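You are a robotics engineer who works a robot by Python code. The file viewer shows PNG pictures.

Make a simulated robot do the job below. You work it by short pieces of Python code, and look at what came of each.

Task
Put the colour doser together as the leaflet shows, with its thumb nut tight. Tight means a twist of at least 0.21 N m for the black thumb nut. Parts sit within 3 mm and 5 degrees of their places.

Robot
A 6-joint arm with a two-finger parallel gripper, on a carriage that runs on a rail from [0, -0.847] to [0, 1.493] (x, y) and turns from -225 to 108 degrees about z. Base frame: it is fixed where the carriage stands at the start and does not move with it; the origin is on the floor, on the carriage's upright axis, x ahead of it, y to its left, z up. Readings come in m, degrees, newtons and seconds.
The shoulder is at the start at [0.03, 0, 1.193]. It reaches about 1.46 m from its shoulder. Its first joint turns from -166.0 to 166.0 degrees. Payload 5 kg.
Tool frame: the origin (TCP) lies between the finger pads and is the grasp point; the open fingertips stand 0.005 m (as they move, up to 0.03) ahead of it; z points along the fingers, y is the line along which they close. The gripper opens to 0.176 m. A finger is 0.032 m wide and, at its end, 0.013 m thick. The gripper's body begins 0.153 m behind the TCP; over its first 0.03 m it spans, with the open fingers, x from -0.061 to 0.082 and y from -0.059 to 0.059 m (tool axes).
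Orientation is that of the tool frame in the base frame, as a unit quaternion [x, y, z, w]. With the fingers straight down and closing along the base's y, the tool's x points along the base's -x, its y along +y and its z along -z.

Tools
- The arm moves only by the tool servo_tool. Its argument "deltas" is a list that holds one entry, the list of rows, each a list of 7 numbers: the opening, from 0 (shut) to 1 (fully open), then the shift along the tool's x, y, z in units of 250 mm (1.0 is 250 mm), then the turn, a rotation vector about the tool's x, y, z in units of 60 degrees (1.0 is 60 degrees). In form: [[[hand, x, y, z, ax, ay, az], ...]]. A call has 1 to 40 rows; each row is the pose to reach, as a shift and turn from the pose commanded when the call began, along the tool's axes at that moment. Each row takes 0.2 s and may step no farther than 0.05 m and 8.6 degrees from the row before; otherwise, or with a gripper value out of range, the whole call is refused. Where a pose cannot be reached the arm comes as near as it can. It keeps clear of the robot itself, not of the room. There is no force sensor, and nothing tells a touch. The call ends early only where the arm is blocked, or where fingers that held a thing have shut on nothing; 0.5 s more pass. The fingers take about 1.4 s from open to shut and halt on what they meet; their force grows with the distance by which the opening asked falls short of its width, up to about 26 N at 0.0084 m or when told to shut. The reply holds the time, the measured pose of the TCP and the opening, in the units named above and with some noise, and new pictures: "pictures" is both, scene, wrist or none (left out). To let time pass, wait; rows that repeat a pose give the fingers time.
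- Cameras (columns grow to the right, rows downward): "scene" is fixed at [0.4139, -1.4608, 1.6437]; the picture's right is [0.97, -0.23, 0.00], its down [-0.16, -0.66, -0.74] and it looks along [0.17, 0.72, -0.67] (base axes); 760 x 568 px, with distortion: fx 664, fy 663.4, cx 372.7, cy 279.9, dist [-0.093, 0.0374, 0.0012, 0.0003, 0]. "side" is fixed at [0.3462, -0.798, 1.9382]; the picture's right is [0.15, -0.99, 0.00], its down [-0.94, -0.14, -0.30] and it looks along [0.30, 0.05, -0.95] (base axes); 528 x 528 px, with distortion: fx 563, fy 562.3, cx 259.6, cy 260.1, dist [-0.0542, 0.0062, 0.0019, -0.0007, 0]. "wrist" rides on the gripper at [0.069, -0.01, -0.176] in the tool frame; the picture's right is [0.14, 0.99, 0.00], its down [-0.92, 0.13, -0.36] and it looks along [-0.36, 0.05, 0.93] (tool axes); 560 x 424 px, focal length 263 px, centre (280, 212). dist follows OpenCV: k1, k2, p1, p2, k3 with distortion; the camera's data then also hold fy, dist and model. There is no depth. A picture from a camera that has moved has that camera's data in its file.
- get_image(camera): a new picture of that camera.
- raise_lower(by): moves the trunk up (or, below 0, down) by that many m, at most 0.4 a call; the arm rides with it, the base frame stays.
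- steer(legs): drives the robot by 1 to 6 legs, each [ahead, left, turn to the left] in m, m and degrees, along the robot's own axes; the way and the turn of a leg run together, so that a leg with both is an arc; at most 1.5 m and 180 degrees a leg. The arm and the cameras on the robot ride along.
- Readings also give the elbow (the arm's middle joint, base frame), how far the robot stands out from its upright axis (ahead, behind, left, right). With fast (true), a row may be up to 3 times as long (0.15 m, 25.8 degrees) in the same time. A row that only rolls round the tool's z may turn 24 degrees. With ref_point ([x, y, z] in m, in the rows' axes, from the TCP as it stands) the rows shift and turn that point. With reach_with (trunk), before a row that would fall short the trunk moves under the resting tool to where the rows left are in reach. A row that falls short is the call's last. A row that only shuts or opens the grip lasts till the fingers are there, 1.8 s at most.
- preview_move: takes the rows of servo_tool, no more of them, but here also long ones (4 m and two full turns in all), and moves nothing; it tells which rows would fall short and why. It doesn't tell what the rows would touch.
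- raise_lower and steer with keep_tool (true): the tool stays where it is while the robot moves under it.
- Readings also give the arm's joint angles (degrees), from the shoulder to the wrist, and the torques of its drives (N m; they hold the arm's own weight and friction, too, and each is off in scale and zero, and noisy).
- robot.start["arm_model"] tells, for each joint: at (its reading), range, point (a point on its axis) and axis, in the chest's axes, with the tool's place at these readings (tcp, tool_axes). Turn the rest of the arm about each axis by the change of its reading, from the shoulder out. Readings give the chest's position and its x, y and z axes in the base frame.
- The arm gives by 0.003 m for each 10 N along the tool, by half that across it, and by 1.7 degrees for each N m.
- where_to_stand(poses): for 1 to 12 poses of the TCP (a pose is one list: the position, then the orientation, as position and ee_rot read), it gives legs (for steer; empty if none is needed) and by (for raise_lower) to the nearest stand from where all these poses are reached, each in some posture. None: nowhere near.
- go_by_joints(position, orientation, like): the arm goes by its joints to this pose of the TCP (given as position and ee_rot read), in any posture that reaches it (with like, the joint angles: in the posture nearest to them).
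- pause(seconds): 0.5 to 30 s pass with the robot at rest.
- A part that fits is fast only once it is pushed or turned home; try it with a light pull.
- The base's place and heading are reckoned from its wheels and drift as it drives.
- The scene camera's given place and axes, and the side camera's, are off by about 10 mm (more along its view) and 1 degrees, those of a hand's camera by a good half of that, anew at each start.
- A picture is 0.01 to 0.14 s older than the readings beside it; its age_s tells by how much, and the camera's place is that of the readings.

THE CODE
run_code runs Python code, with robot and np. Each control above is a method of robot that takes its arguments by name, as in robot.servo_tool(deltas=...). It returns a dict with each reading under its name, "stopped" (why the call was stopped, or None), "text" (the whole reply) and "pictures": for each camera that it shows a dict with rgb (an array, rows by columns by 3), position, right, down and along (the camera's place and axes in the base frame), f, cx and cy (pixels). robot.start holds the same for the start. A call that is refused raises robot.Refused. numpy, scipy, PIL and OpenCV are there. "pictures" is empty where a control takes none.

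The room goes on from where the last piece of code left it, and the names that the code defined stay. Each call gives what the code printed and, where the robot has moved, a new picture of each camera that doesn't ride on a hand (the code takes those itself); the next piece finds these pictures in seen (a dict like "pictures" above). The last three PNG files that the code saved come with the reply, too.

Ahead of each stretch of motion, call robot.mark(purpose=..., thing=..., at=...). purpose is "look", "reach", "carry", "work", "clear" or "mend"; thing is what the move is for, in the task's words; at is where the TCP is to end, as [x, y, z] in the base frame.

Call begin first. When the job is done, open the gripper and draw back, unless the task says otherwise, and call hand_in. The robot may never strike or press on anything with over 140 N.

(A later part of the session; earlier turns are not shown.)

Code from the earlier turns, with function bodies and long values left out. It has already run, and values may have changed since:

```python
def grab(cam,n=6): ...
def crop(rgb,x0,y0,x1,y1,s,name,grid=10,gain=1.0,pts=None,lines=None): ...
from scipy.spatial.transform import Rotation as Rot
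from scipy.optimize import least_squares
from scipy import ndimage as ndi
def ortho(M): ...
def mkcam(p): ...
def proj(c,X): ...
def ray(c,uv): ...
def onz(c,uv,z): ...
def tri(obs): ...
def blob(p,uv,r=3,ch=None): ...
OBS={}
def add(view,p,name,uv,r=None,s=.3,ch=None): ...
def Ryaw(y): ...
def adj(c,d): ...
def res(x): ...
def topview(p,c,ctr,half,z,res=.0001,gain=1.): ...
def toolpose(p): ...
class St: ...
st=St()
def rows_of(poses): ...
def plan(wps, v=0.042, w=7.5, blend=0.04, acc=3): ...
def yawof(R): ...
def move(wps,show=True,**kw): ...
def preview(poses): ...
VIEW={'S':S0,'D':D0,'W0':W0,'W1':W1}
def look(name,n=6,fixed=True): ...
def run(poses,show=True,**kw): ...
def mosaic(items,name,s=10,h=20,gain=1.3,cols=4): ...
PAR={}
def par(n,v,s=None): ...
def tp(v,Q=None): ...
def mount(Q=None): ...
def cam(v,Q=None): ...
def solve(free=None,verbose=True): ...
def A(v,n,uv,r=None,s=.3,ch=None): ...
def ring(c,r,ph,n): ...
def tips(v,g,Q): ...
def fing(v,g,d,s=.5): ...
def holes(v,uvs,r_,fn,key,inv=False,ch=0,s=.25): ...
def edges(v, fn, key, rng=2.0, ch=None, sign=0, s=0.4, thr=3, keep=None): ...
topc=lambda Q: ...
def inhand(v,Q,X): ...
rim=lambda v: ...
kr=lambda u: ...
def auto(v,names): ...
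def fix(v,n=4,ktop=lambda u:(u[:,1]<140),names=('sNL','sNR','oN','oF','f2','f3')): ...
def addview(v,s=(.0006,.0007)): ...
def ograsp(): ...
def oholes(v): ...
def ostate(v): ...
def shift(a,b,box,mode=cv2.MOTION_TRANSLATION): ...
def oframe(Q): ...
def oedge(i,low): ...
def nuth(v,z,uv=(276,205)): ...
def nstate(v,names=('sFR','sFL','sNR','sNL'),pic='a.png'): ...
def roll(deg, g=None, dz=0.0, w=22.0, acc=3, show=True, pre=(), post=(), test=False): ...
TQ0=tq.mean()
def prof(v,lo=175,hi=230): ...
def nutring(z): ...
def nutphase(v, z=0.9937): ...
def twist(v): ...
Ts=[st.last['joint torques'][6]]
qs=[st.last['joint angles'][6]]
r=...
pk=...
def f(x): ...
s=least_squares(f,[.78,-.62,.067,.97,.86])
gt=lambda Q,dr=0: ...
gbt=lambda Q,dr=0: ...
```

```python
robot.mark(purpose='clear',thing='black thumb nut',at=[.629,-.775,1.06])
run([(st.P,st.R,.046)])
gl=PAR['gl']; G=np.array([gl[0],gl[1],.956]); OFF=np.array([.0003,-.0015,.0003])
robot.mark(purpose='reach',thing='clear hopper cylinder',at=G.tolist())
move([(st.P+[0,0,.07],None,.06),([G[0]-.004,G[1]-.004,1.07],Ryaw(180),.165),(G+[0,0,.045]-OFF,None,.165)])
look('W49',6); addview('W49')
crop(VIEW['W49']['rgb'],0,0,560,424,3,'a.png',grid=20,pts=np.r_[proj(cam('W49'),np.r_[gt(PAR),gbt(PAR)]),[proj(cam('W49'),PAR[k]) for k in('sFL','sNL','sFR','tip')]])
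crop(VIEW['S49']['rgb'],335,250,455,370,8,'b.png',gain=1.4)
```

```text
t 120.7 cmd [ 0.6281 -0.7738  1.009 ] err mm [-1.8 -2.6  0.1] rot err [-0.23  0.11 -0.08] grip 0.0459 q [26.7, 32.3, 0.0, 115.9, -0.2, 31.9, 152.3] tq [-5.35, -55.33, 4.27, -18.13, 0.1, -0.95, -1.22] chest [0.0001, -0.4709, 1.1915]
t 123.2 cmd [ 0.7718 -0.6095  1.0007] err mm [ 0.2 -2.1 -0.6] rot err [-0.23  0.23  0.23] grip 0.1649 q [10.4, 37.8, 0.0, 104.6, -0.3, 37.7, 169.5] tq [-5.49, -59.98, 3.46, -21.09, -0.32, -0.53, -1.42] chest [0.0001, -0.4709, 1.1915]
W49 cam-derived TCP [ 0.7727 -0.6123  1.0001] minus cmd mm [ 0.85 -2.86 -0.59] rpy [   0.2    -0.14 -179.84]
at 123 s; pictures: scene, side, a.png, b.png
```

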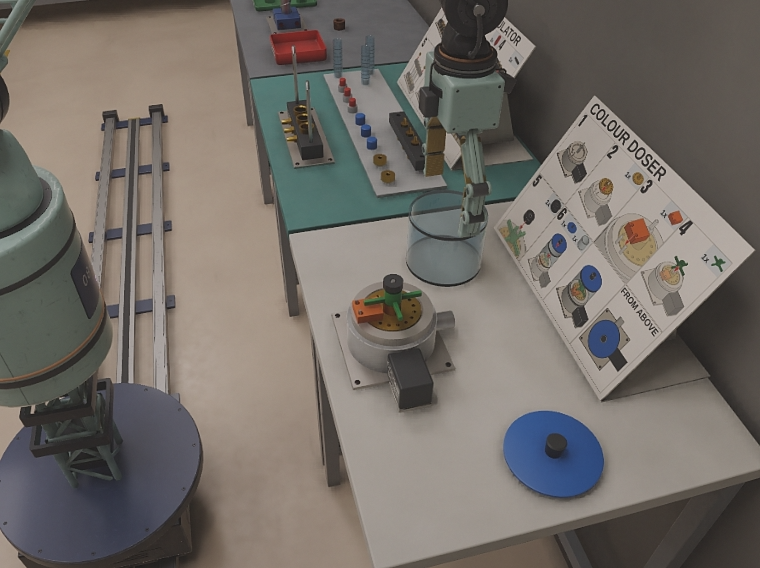

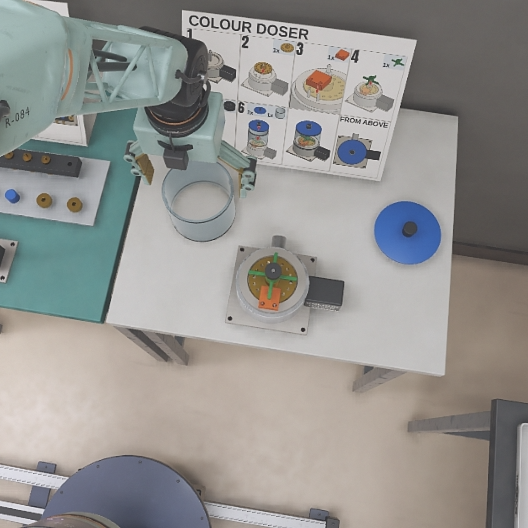

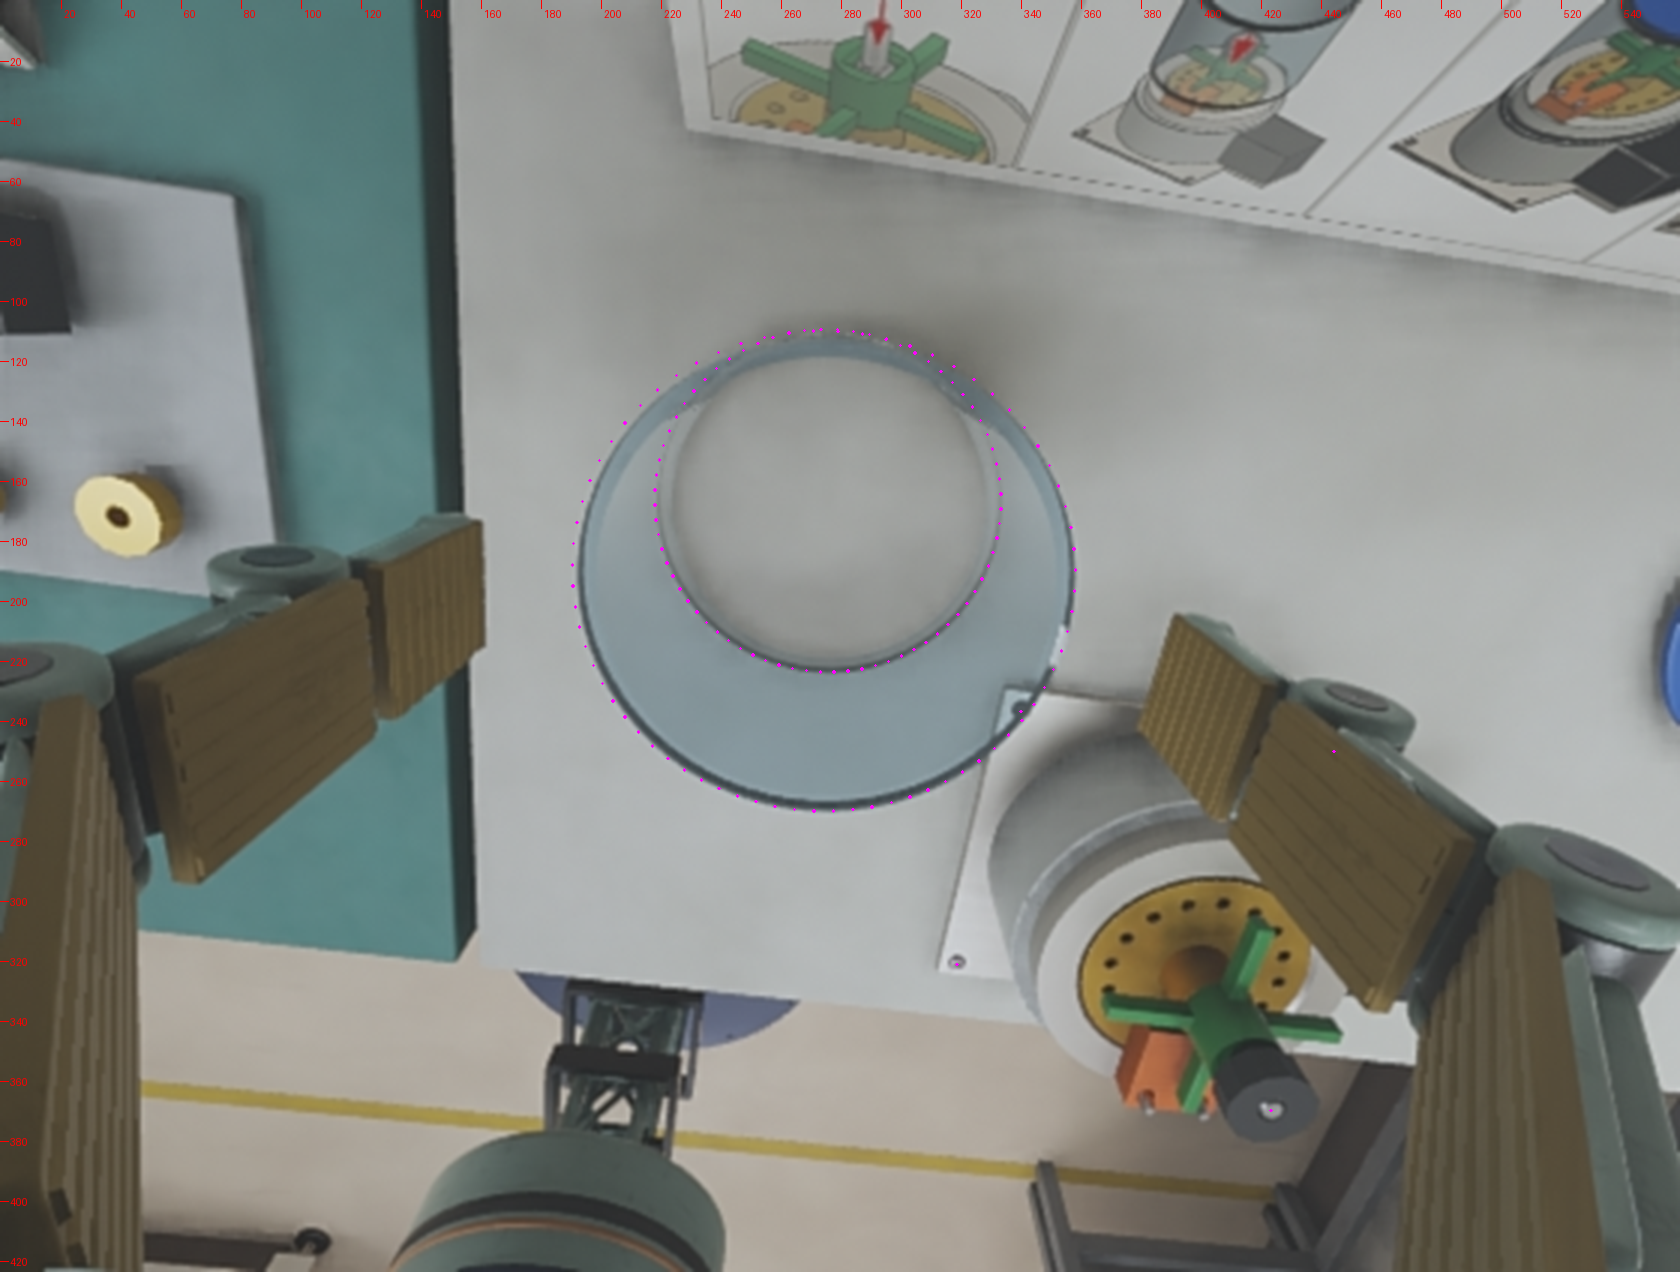

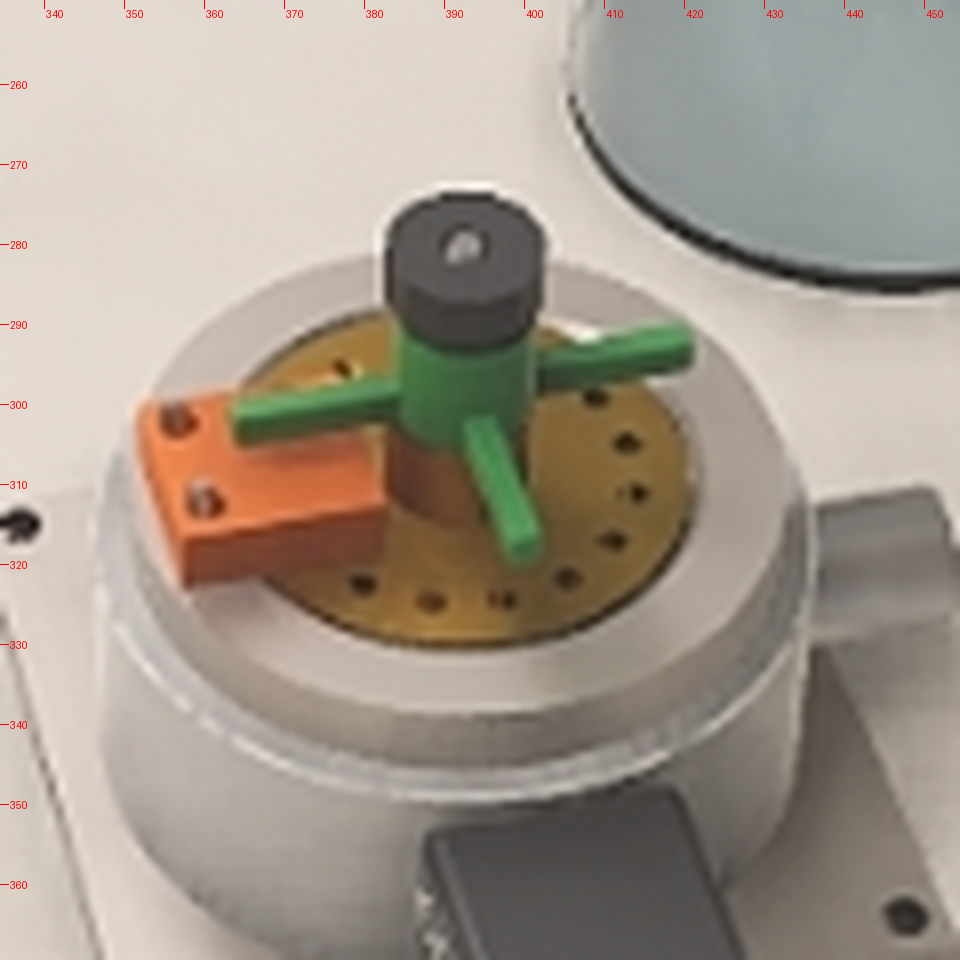

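```python
A('W49','sNL',(318.5,320.2),s=.5); A('W49','tip',(423,369.2),s=.5); solve(['eW49'],False)
def rimfit(v,c,ctr,z,r0,r1,sign,angs,ch=(1/3,1/3,1/3),fixr=None):
    a=np.radians(angs); rr=np.arange(r0,r1,.00005); g0=VIEW[v]['f32']@np.array(ch)
    X=np.stack([ctr[0]+np.outer(np.cos(a),rr),ctr[1]+np.outer(np.sin(a),rr),np.full((len(a),len(rr)),z)],-1); uv=proj(c,X)
    g=ndi.gaussian_filter1d(ndi.map_coordinates(g0,[uv[...,1],uv[...,0]],order=3),6,axis=1,order=1)*sign; j=g.argmax(1); pts=X[np.arange(len(a)),j]
    s=least_squares(lambda x:(np.linalg.norm(pts[:,:2]-x[:2],axis=1)-(fixr or x[2]))*1e3,[ctr[0],ctr[1],(r0+r1)/2],loss='cauchy',f_scale=.25,x_scale=.001)
    return s.x,float(np.median(abs(s.fun))),proj(c,pts)
x1,m1,e1=rimfit('W49',cam('W49'),gl,.9667,.0645,.071,1,np.arange(50,311,4)); x2,m2,e2=rimfit('W49',cam('W49'),gl,.8603,.059,.066,1,np.arange(0,360,4),ch=(-1,0,1)); print(x1,m1,x2,m2)
crop(VIEW['W49']['rgb'],180,100,370,280,6,'a.png',pts=np.r_[e1,e2])
for uv,r_ in(((393,345),.0622),((393,349.2),.069)):
    print('seat z',least_squares(lambda z:np.linalg.norm(onz(cam('S'),np.array(uv,float),z[0])[:2]-PAR['ax'])-r_,[.92]).x)
assert np.linalg.norm(x1[:2]-x2[:2])<.002
P,R=tp('W49'); G=np.array([*(x1[:2]+x2[:2])/2,.956]); print(G,P)
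move([(st.P+(G-P),Ryaw(-179),.158)],v=.02)
run([(st.P,st.R,.148),(st.P,st.R,.140),(st.P,st.R,.11)])
look('W50',6); addview('W50'); crop(VIEW['W50']['rgb'],120,80,440,330,4,'b.png'); crop(VIEW['S50']['rgb'],380,120,520,300,6,'c.png',gain=1.4)
```

```text
[ 0.7713 -0.6118  0.0679] 0.059202690322814056 [ 0.7718 -0.6116  0.0624] 0.24187953589808325
seat z [0.9221]
seat z [0.9207]
[ 0.7716 -0.6117  0.956 ] [ 0.7724 -0.6124  1.0004]
t 124.6 cmd [ 0.771  -0.6088  0.9563] err mm [-0.5 -1.8 -0.1] rot err [-0.23  0.23 -0.31] grip 0.1587 q [10.3, 40.7, 0.0, 105.7, -0.3, 33.8, 169.0] tq [-3.7, -62.8, 5.72, -19.83, -0.29, -0.92, -1.24] chest [0.0001, -0.4709, 1.1915]
t 125.9 cmd [ 0.771  -0.6088  0.9563] err mm [-0.5 -1.9 -0.2] rot err [-0.12  0.23  0.15] grip 0.1336 q [10.3, 40.7, 0.0, 105.7, -0.4, 33.7, 168.5] tq [-6.04, -63.07, 5.56, -18.31, -0.36, -0.95, -1.51] chest [0.0002, -0.4709, 1.1914]
W50 cam-derived TCP [ 0.7713 -0.6107  0.9561] minus cmd mm [ 0.31 -1.88 -0.22] rpy [   0.16   -0.21 -178.87]
at 126 s; pictures: scene, side, a.png, b.png, c.png
```

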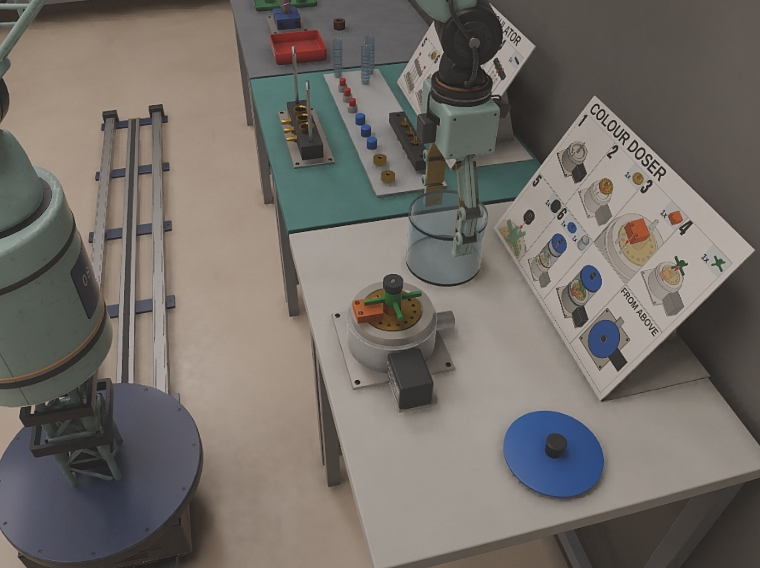

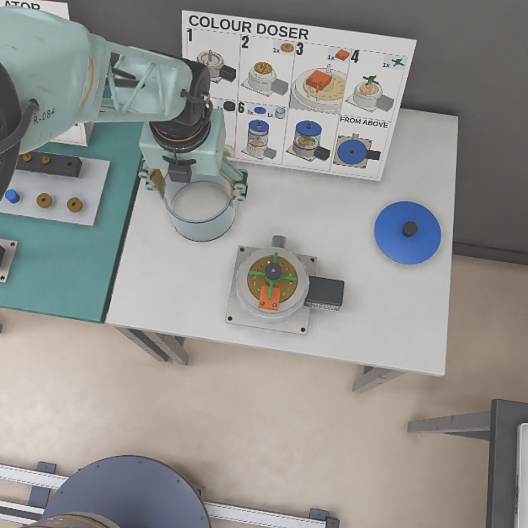

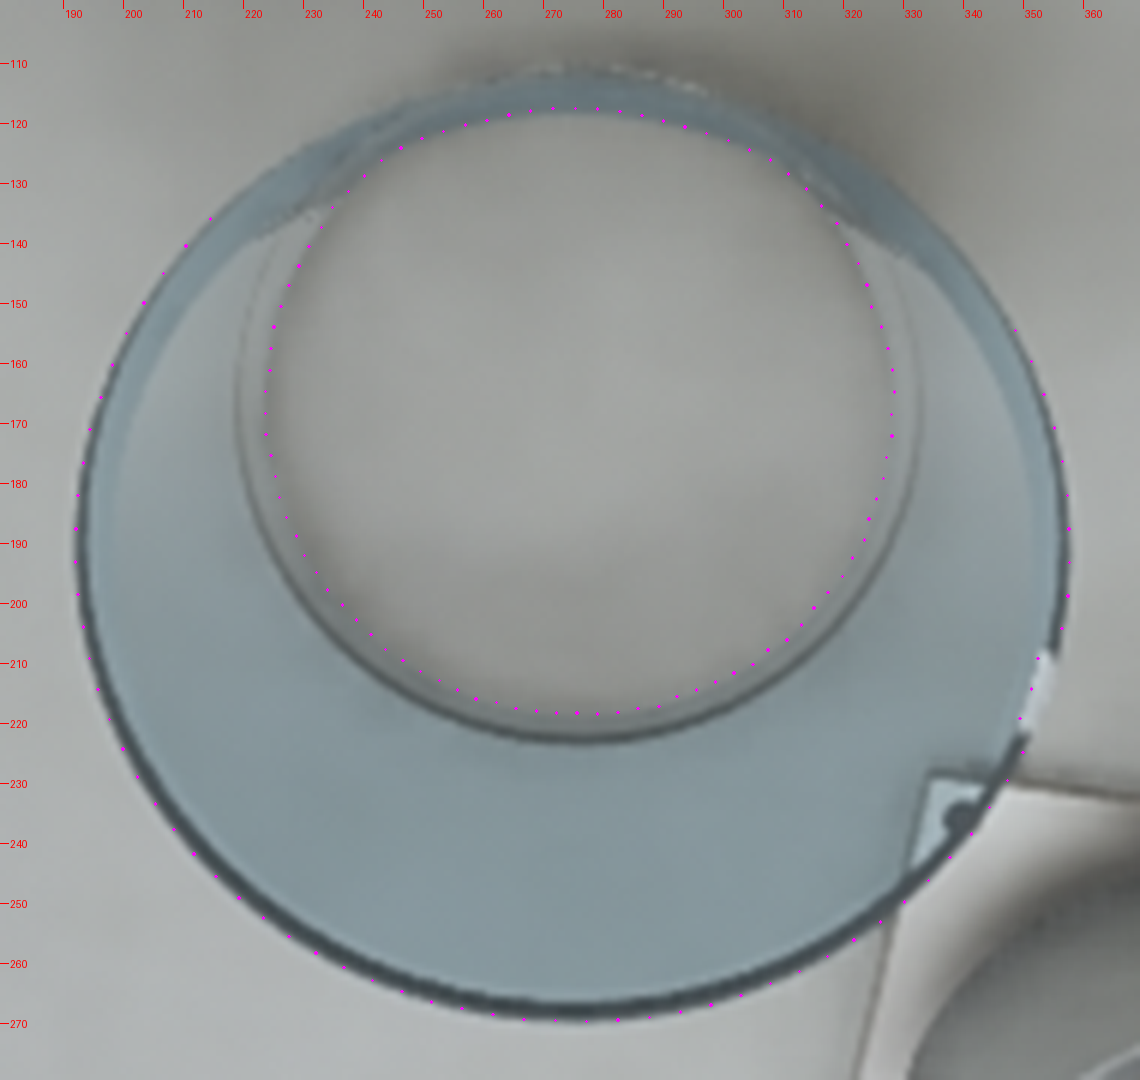

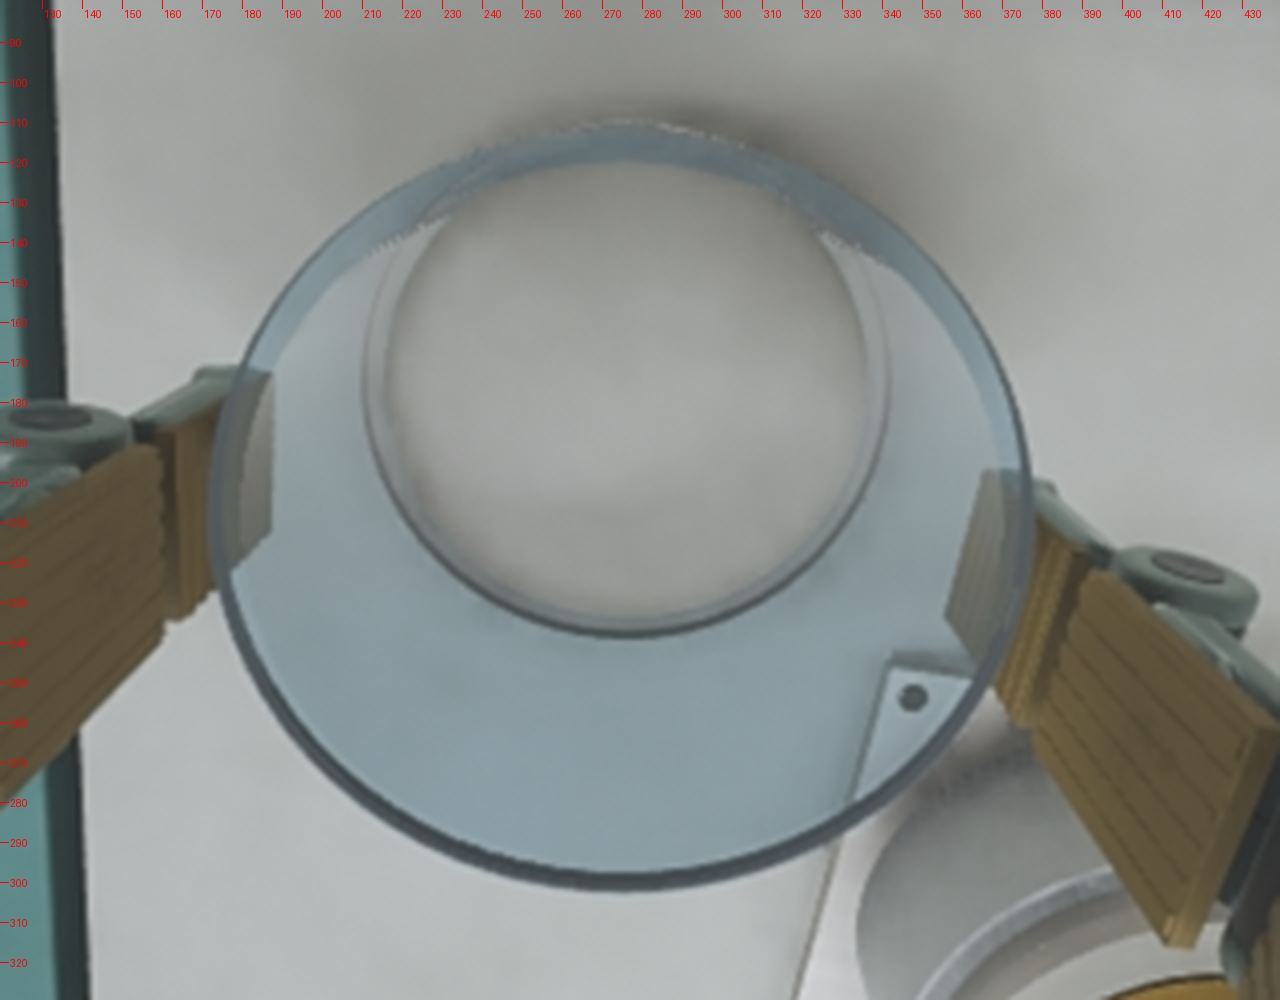

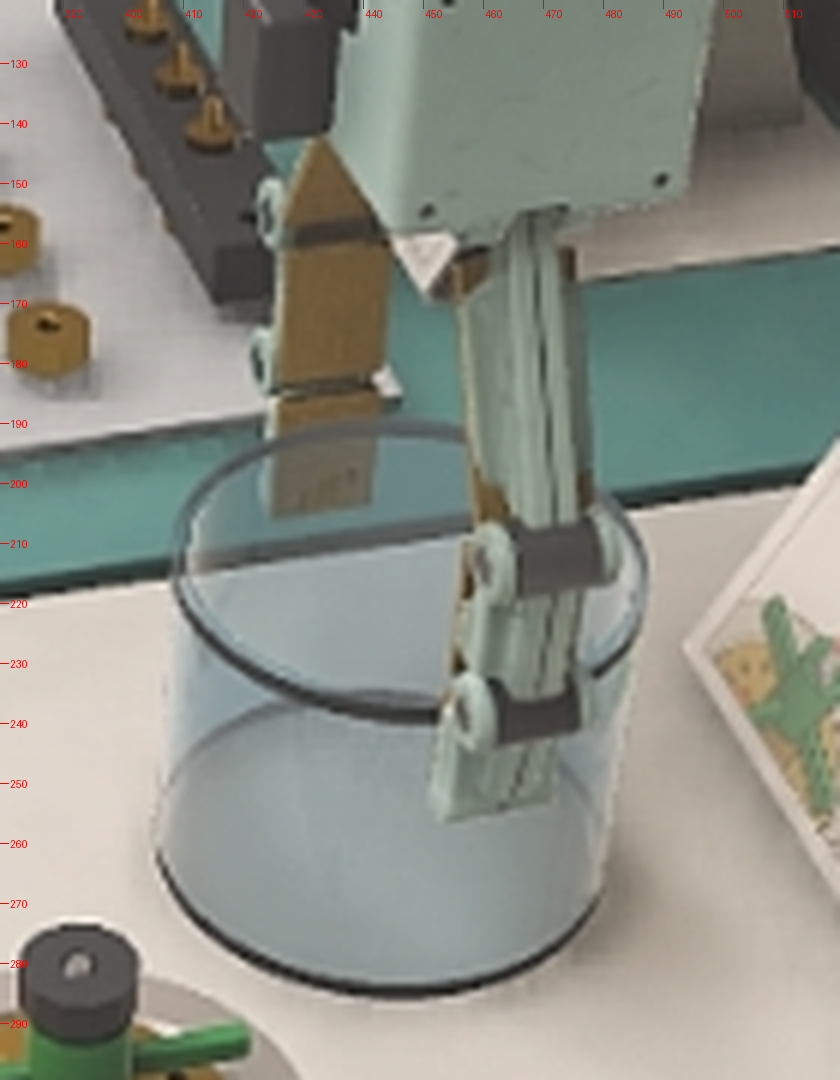

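```python
ax=PAR['ax']; zc=.0958; OFF=np.array([.0002,-.002,-.0003]); T=np.array([ax[0],ax[1],.9535+zc])
robot.mark(purpose='carry',thing='clear hopper cylinder',at=[ax[0],ax[1],.9215+zc])
move([(st.P+[0,0,.165],None,None),([ax[0]-OFF[0],ax[1]-OFF[1],1.122],None,None),(T-OFF,None,None)],v=.034,blend=.045,acc=4)
def gstate(v,pic='a.png'):
    look(v,6); addview(v); auto(v,['sFR','sFL']); A(v,'tip',proj(cam(v),PAR['tip']),None); OBS[(v,'tip')]=(blob(dict(f32=255-VIEW[v]['f32']),OBS[(v,'tip')][0],6),.3); solve(['e'+v],False)
    xt,mt,et=rimfit(v,mount(),[0,0],-.0107,.0655,.071,1,np.r_[np.arange(20,65,3),np.arange(115,246,3),np.arange(295,340,3)])
    print('top rim in tool',xt,mt,'tool',tp(v)[0],yawof(Rot.from_matrix(tp(v)[1])))
    crop(VIEW[v]['rgb'],160,85,390,315,6,pic,gain=1.1,pts=proj(cam(v),topc(PAR))[::3])
print('at grasp',rimfit('W50',mount(),[0,0],-.0107,.0655,.071,1,np.r_[np.arange(20,65,3),np.arange(115,246,3),np.arange(295,340,3)])[:2],rimfit('W50',mount(),[0,0],zc,.059,.066,1,np.arange(40,320,4),ch=(-1,0,1))[:2],rimfit('W50',mount(),[0,0],zc,.0655,.072,1,np.arange(70,290,4))[:2])
gstate('W51'); print(rimfit('W51',mount(),[0,0],zc,.0655,.072,1,np.arange(70,290,4))[:2]); crop(VIEW['S51']['rgb'],325,190,465,370,7,'b.png',gain=1.4)
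```

```text
t 129.6 cmd [ 0.6284 -0.7741  1.0496] err mm [-0.4 -2.2 -1.2] rot err [-0.    0.34  0.15] grip 0.1336 q [26.6, 29.6, 0.0, 114.4, -0.4, 36.2, 152.2] tq [-4.31, -56.29, 4.06, -21.12, -0.09, -0.93, -1.16] chest [0.0003, -0.471, 1.1914]
at grasp (array([-0.0004, -0.0003,  0.068 ]), 0.06175121726535032) (array([ 0.0005, -0.0007,  0.0625]), 0.16779398626183203) (array([-0.0006, -0.0007,  0.069 ]), 0.058726412044560194)
W51 cam-derived TCP [ 0.6299 -0.7772  1.0482] minus cmd mm [ 1.49 -3.1  -1.39] rpy [   0.2    -0.22 -178.69]
top rim in tool [-0.0003 -0.0001  0.068 ] 0.09100106304277267 tool [ 0.6293 -0.7761  1.0482] [   0.192    -0.2288 -178.6969]
(array([-0.0004, -0.0007,  0.069 ]), 0.056984769921664125)
at 130 s; pictures: scene, side, a.png, b.png
```

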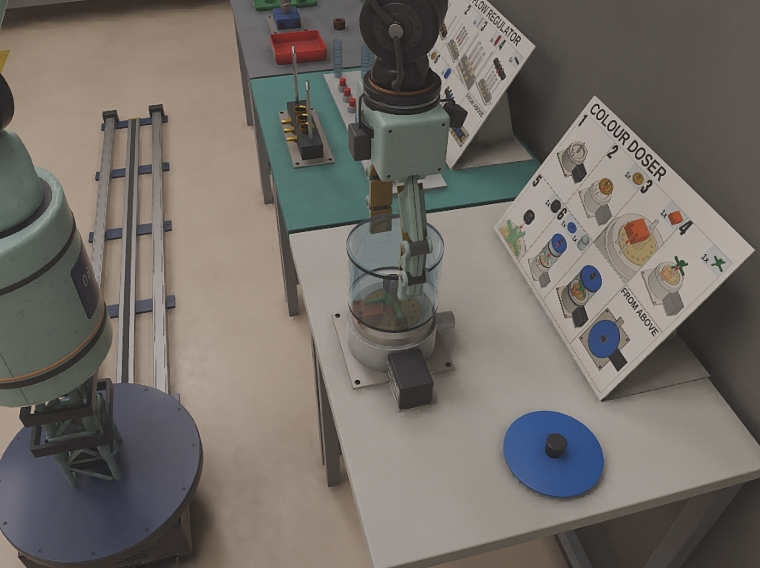

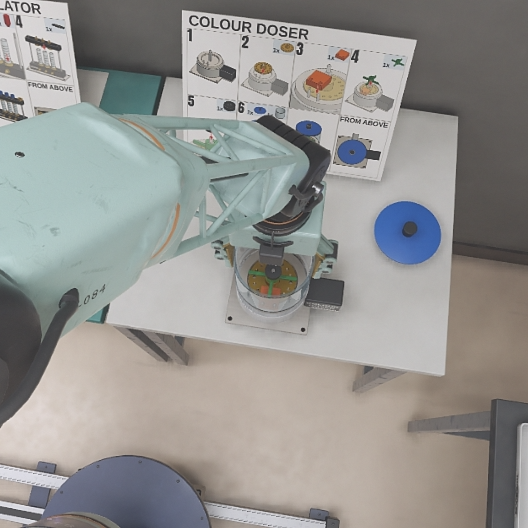

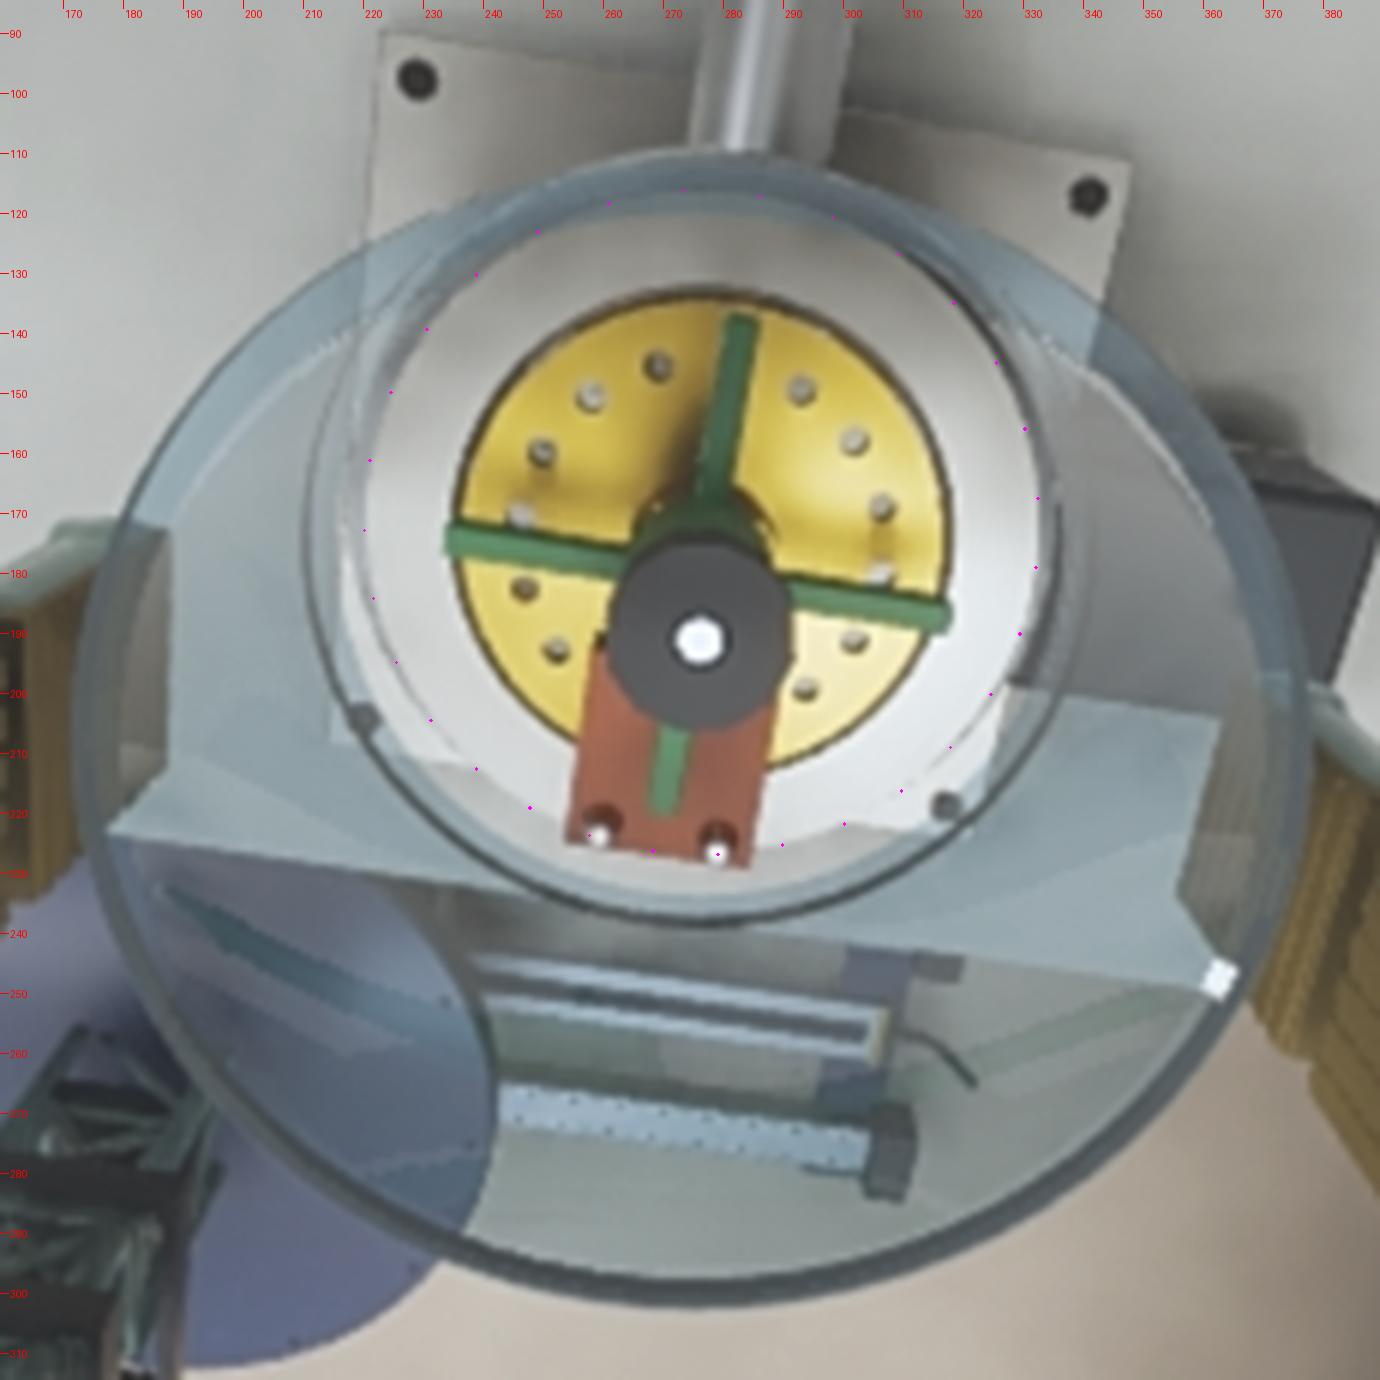

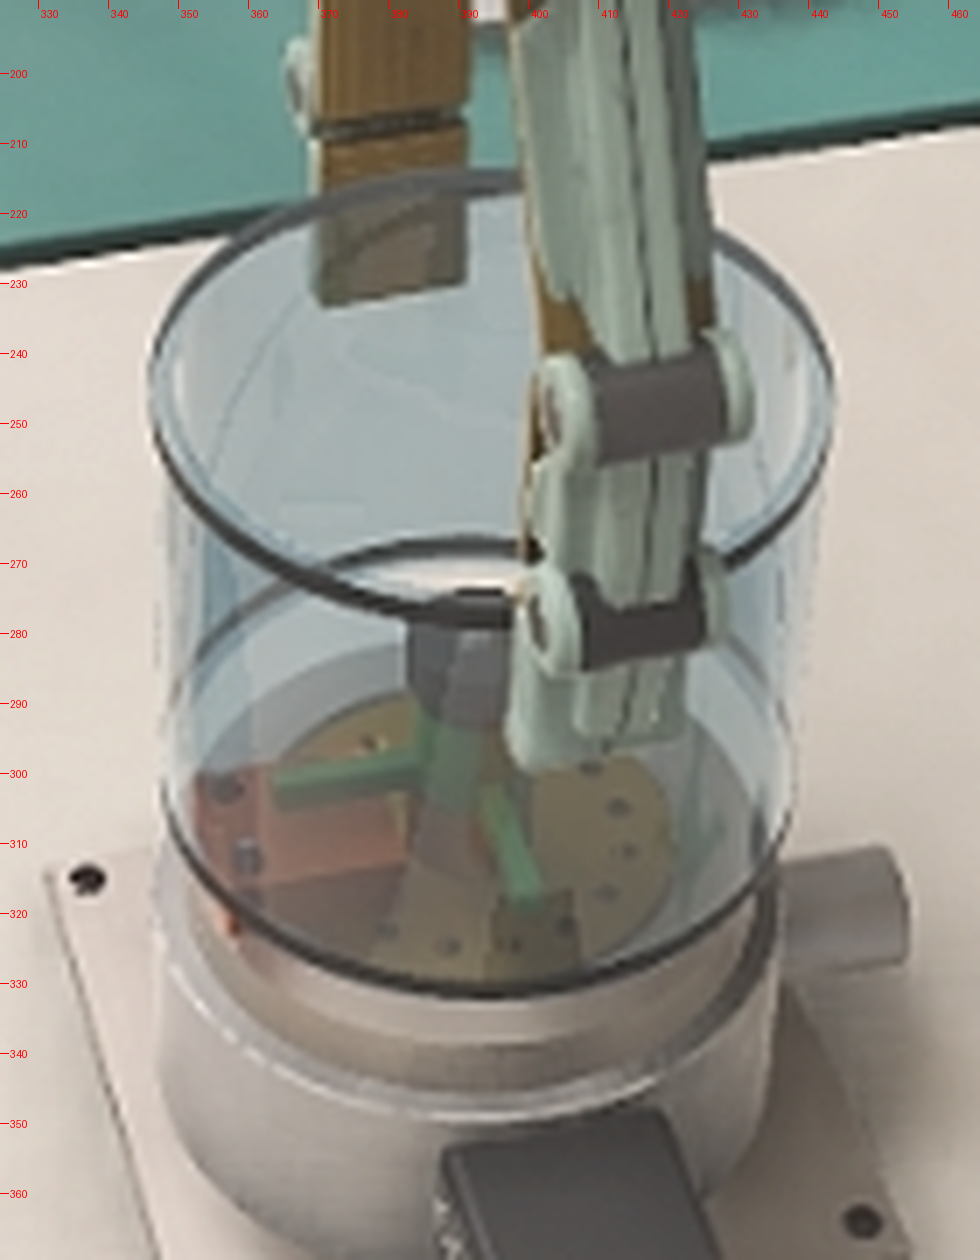

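```python
R50=tp('W50')[1]; print('bottom from top+plumb',np.array([-.0004,-.0003,-.0107])+R50.T@np.array([0,0,-.1065]))
cb=np.array([.0002,-.00065,zc]); c=inhand('W51',PAR,cb); e=c[:2]-PAR['ax']; print(c,e*1e3)
move([(st.P-[e[0]+.0002,e[1],.003],None,None),(st.P-[e[0]+.0003,e[1],c[2]-.9368],None,None)],v=.006,blend=.0015)
gstate('W52'); c=inhand('W52',PAR,cb); e=c[:2]-PAR['ax']; print(c,e*1e3)
crop(VIEW['W52']['rgb'],200,100,350,250,9,'a.png',gain=1.1); crop(VIEW['S52']['rgb'],335,260,455,370,9,'b.png',gain=1.4)
```

```text
bottom from top+plumb [-0.     -0.0006  0.0958]
[ 0.6291 -0.7758  0.9524] [0.5208 0.2676]
t 130.8 cmd [ 0.6276 -0.7744  1.034 ] err mm [ 0.9 -3.1 -1. ] rot err [-0.    0.23  0.15] grip 0.1336 q [26.7, 30.6, 0.0, 115.0, -0.4, 34.5, 152.1] tq [-3.15, -57.95, 4.52, -19.97, -0.4, -0.72, -1.34] chest [0.0003, -0.471, 1.1914]
W52 cam-derived TCP [ 0.6278 -0.778   1.033 ] minus cmd mm [ 0.24 -3.6  -0.93] rpy [   0.11   -0.26 -178.83]
top rim in tool [-0.0003 -0.0001  0.068 ] 0.09928868071517466 tool [ 0.6282 -0.777   1.0332] [   0.1102   -0.2606 -178.8284]
[ 0.6279 -0.7766  0.9374] [-0.6555 -0.477 ]
at 131 s; pictures: scene, side, a.png, b.png
```

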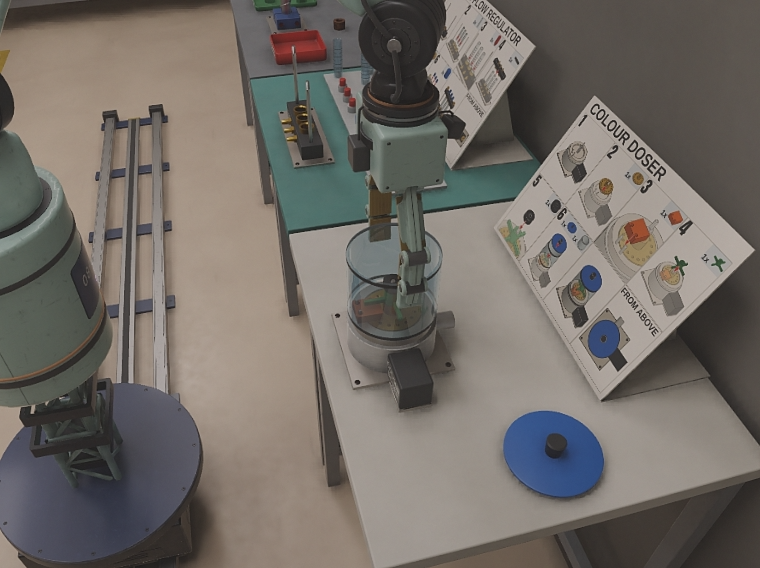

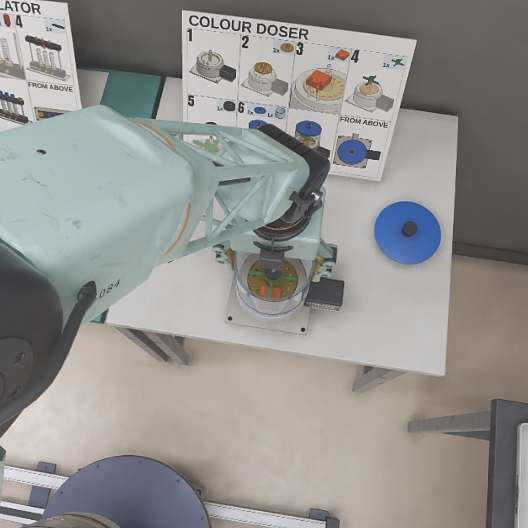

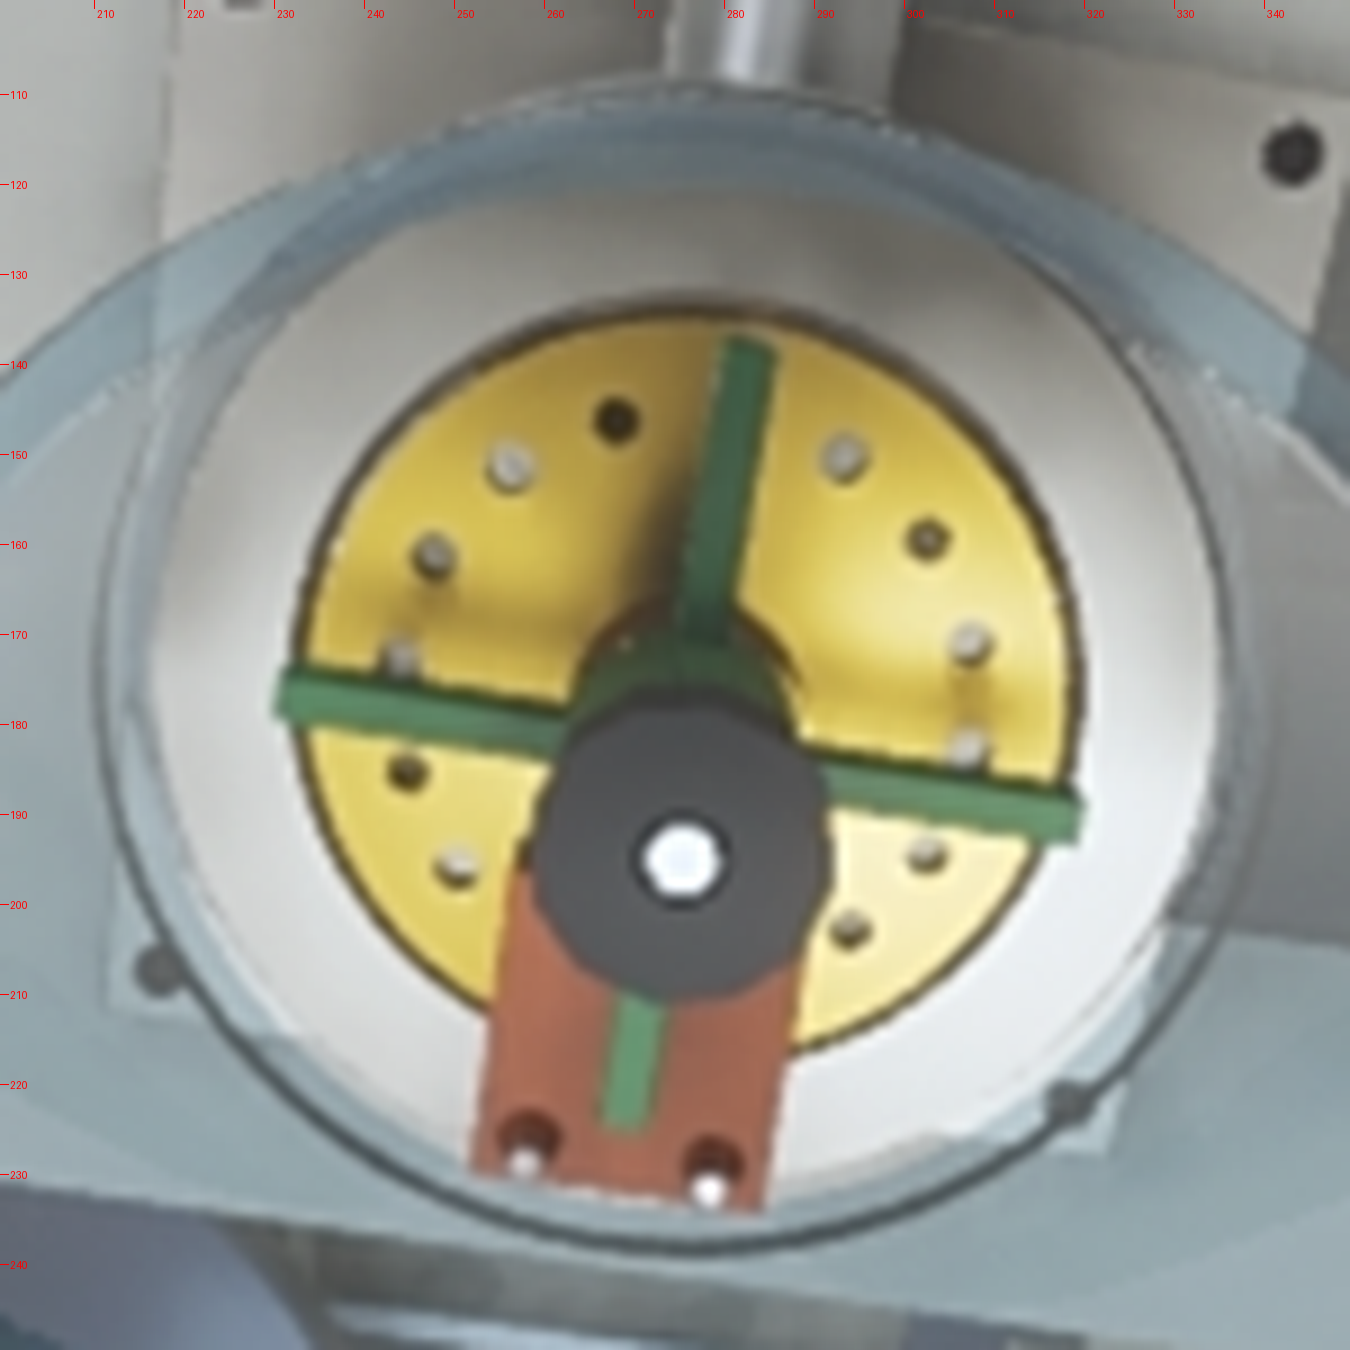

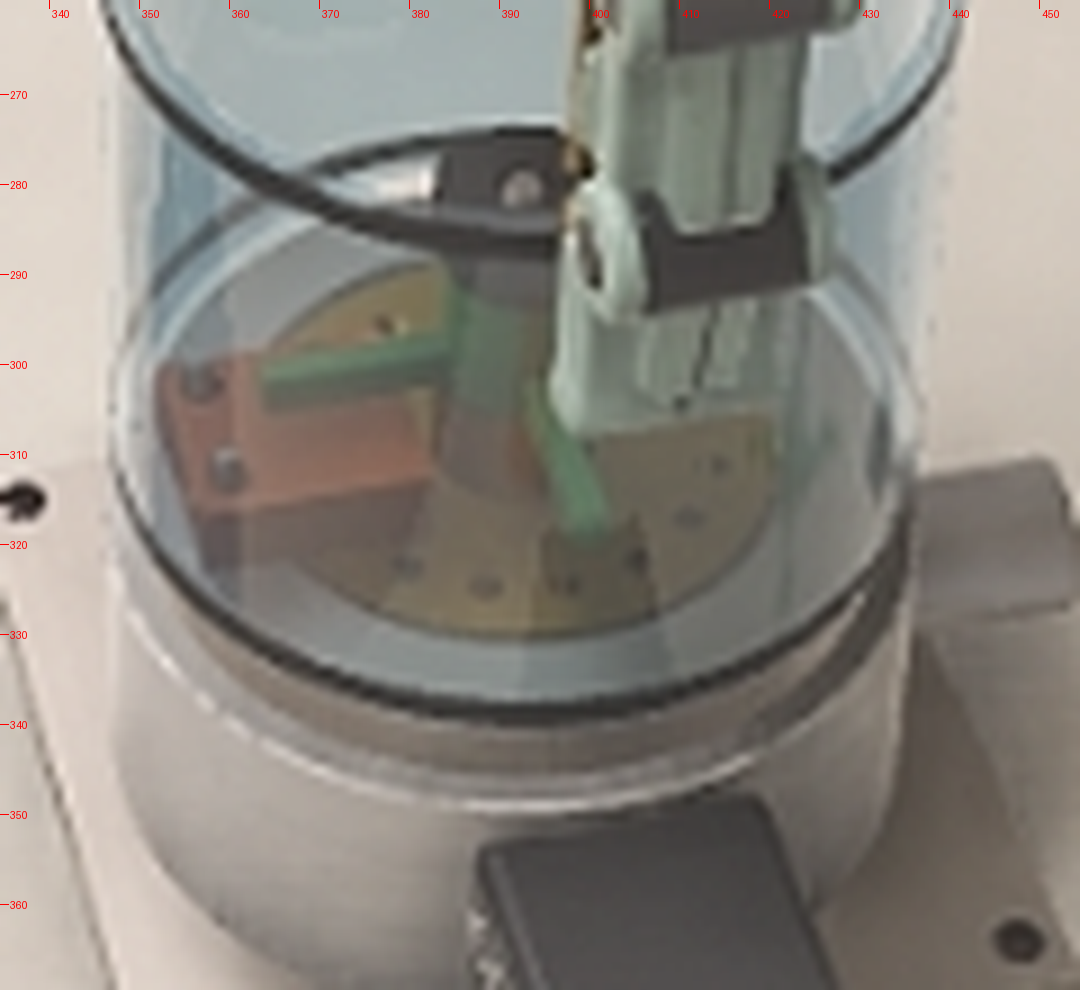

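```python
P0=st.P+[.0005,.00045,0]
run([(P0-[0,0,d],st.R,st.g) for d in(.0005,.0015,.003,.005,.008,.012,.0155,.018)])
gstate('W53'); c=inhand('W53',PAR,cb); e=c[:2]-PAR['ax']; print(c,e*1e3); print(rimfit('W53',mount(),[0,0],zc,.0655,.072,1,np.arange(70,290,4))[:2])
crop(VIEW['S53']['rgb'],335,220,455,370,8,'b.png',gain=1.4)
```

```text
t 132.7 cmd [ 0.6281 -0.7739  1.016 ] err mm [ 0.  -1.8 -0.6] rot err [-0.12  0.23  0.15] grip 0.1336 q [26.6, 31.8, 0.0, 115.6, -0.5, 32.7, 152.4] tq [-4.16, -56.19, 6.67, -20.58, 0.65, -0.54, -1.36] chest [0.0003, -0.471, 1.1914]
W53 cam-derived TCP [ 0.6288 -0.7767  1.0162] minus cmd mm [ 0.77 -2.78  0.25] rpy [   0.24   -0.22 -178.81]
top rim in tool [-0.0003 -0.0002  0.068 ] 0.09725657679857808 tool [ 0.6291 -0.7763  1.0161] [   0.2434   -0.2301 -178.8087]
[ 0.6289 -0.7761  0.9203] [ 0.2728 -0.007 ]
(array([-0.0019, -0.0007,  0.0687]), 0.2766630041293183)
at 133 s; pictures: scene, side, a.png, b.png
```

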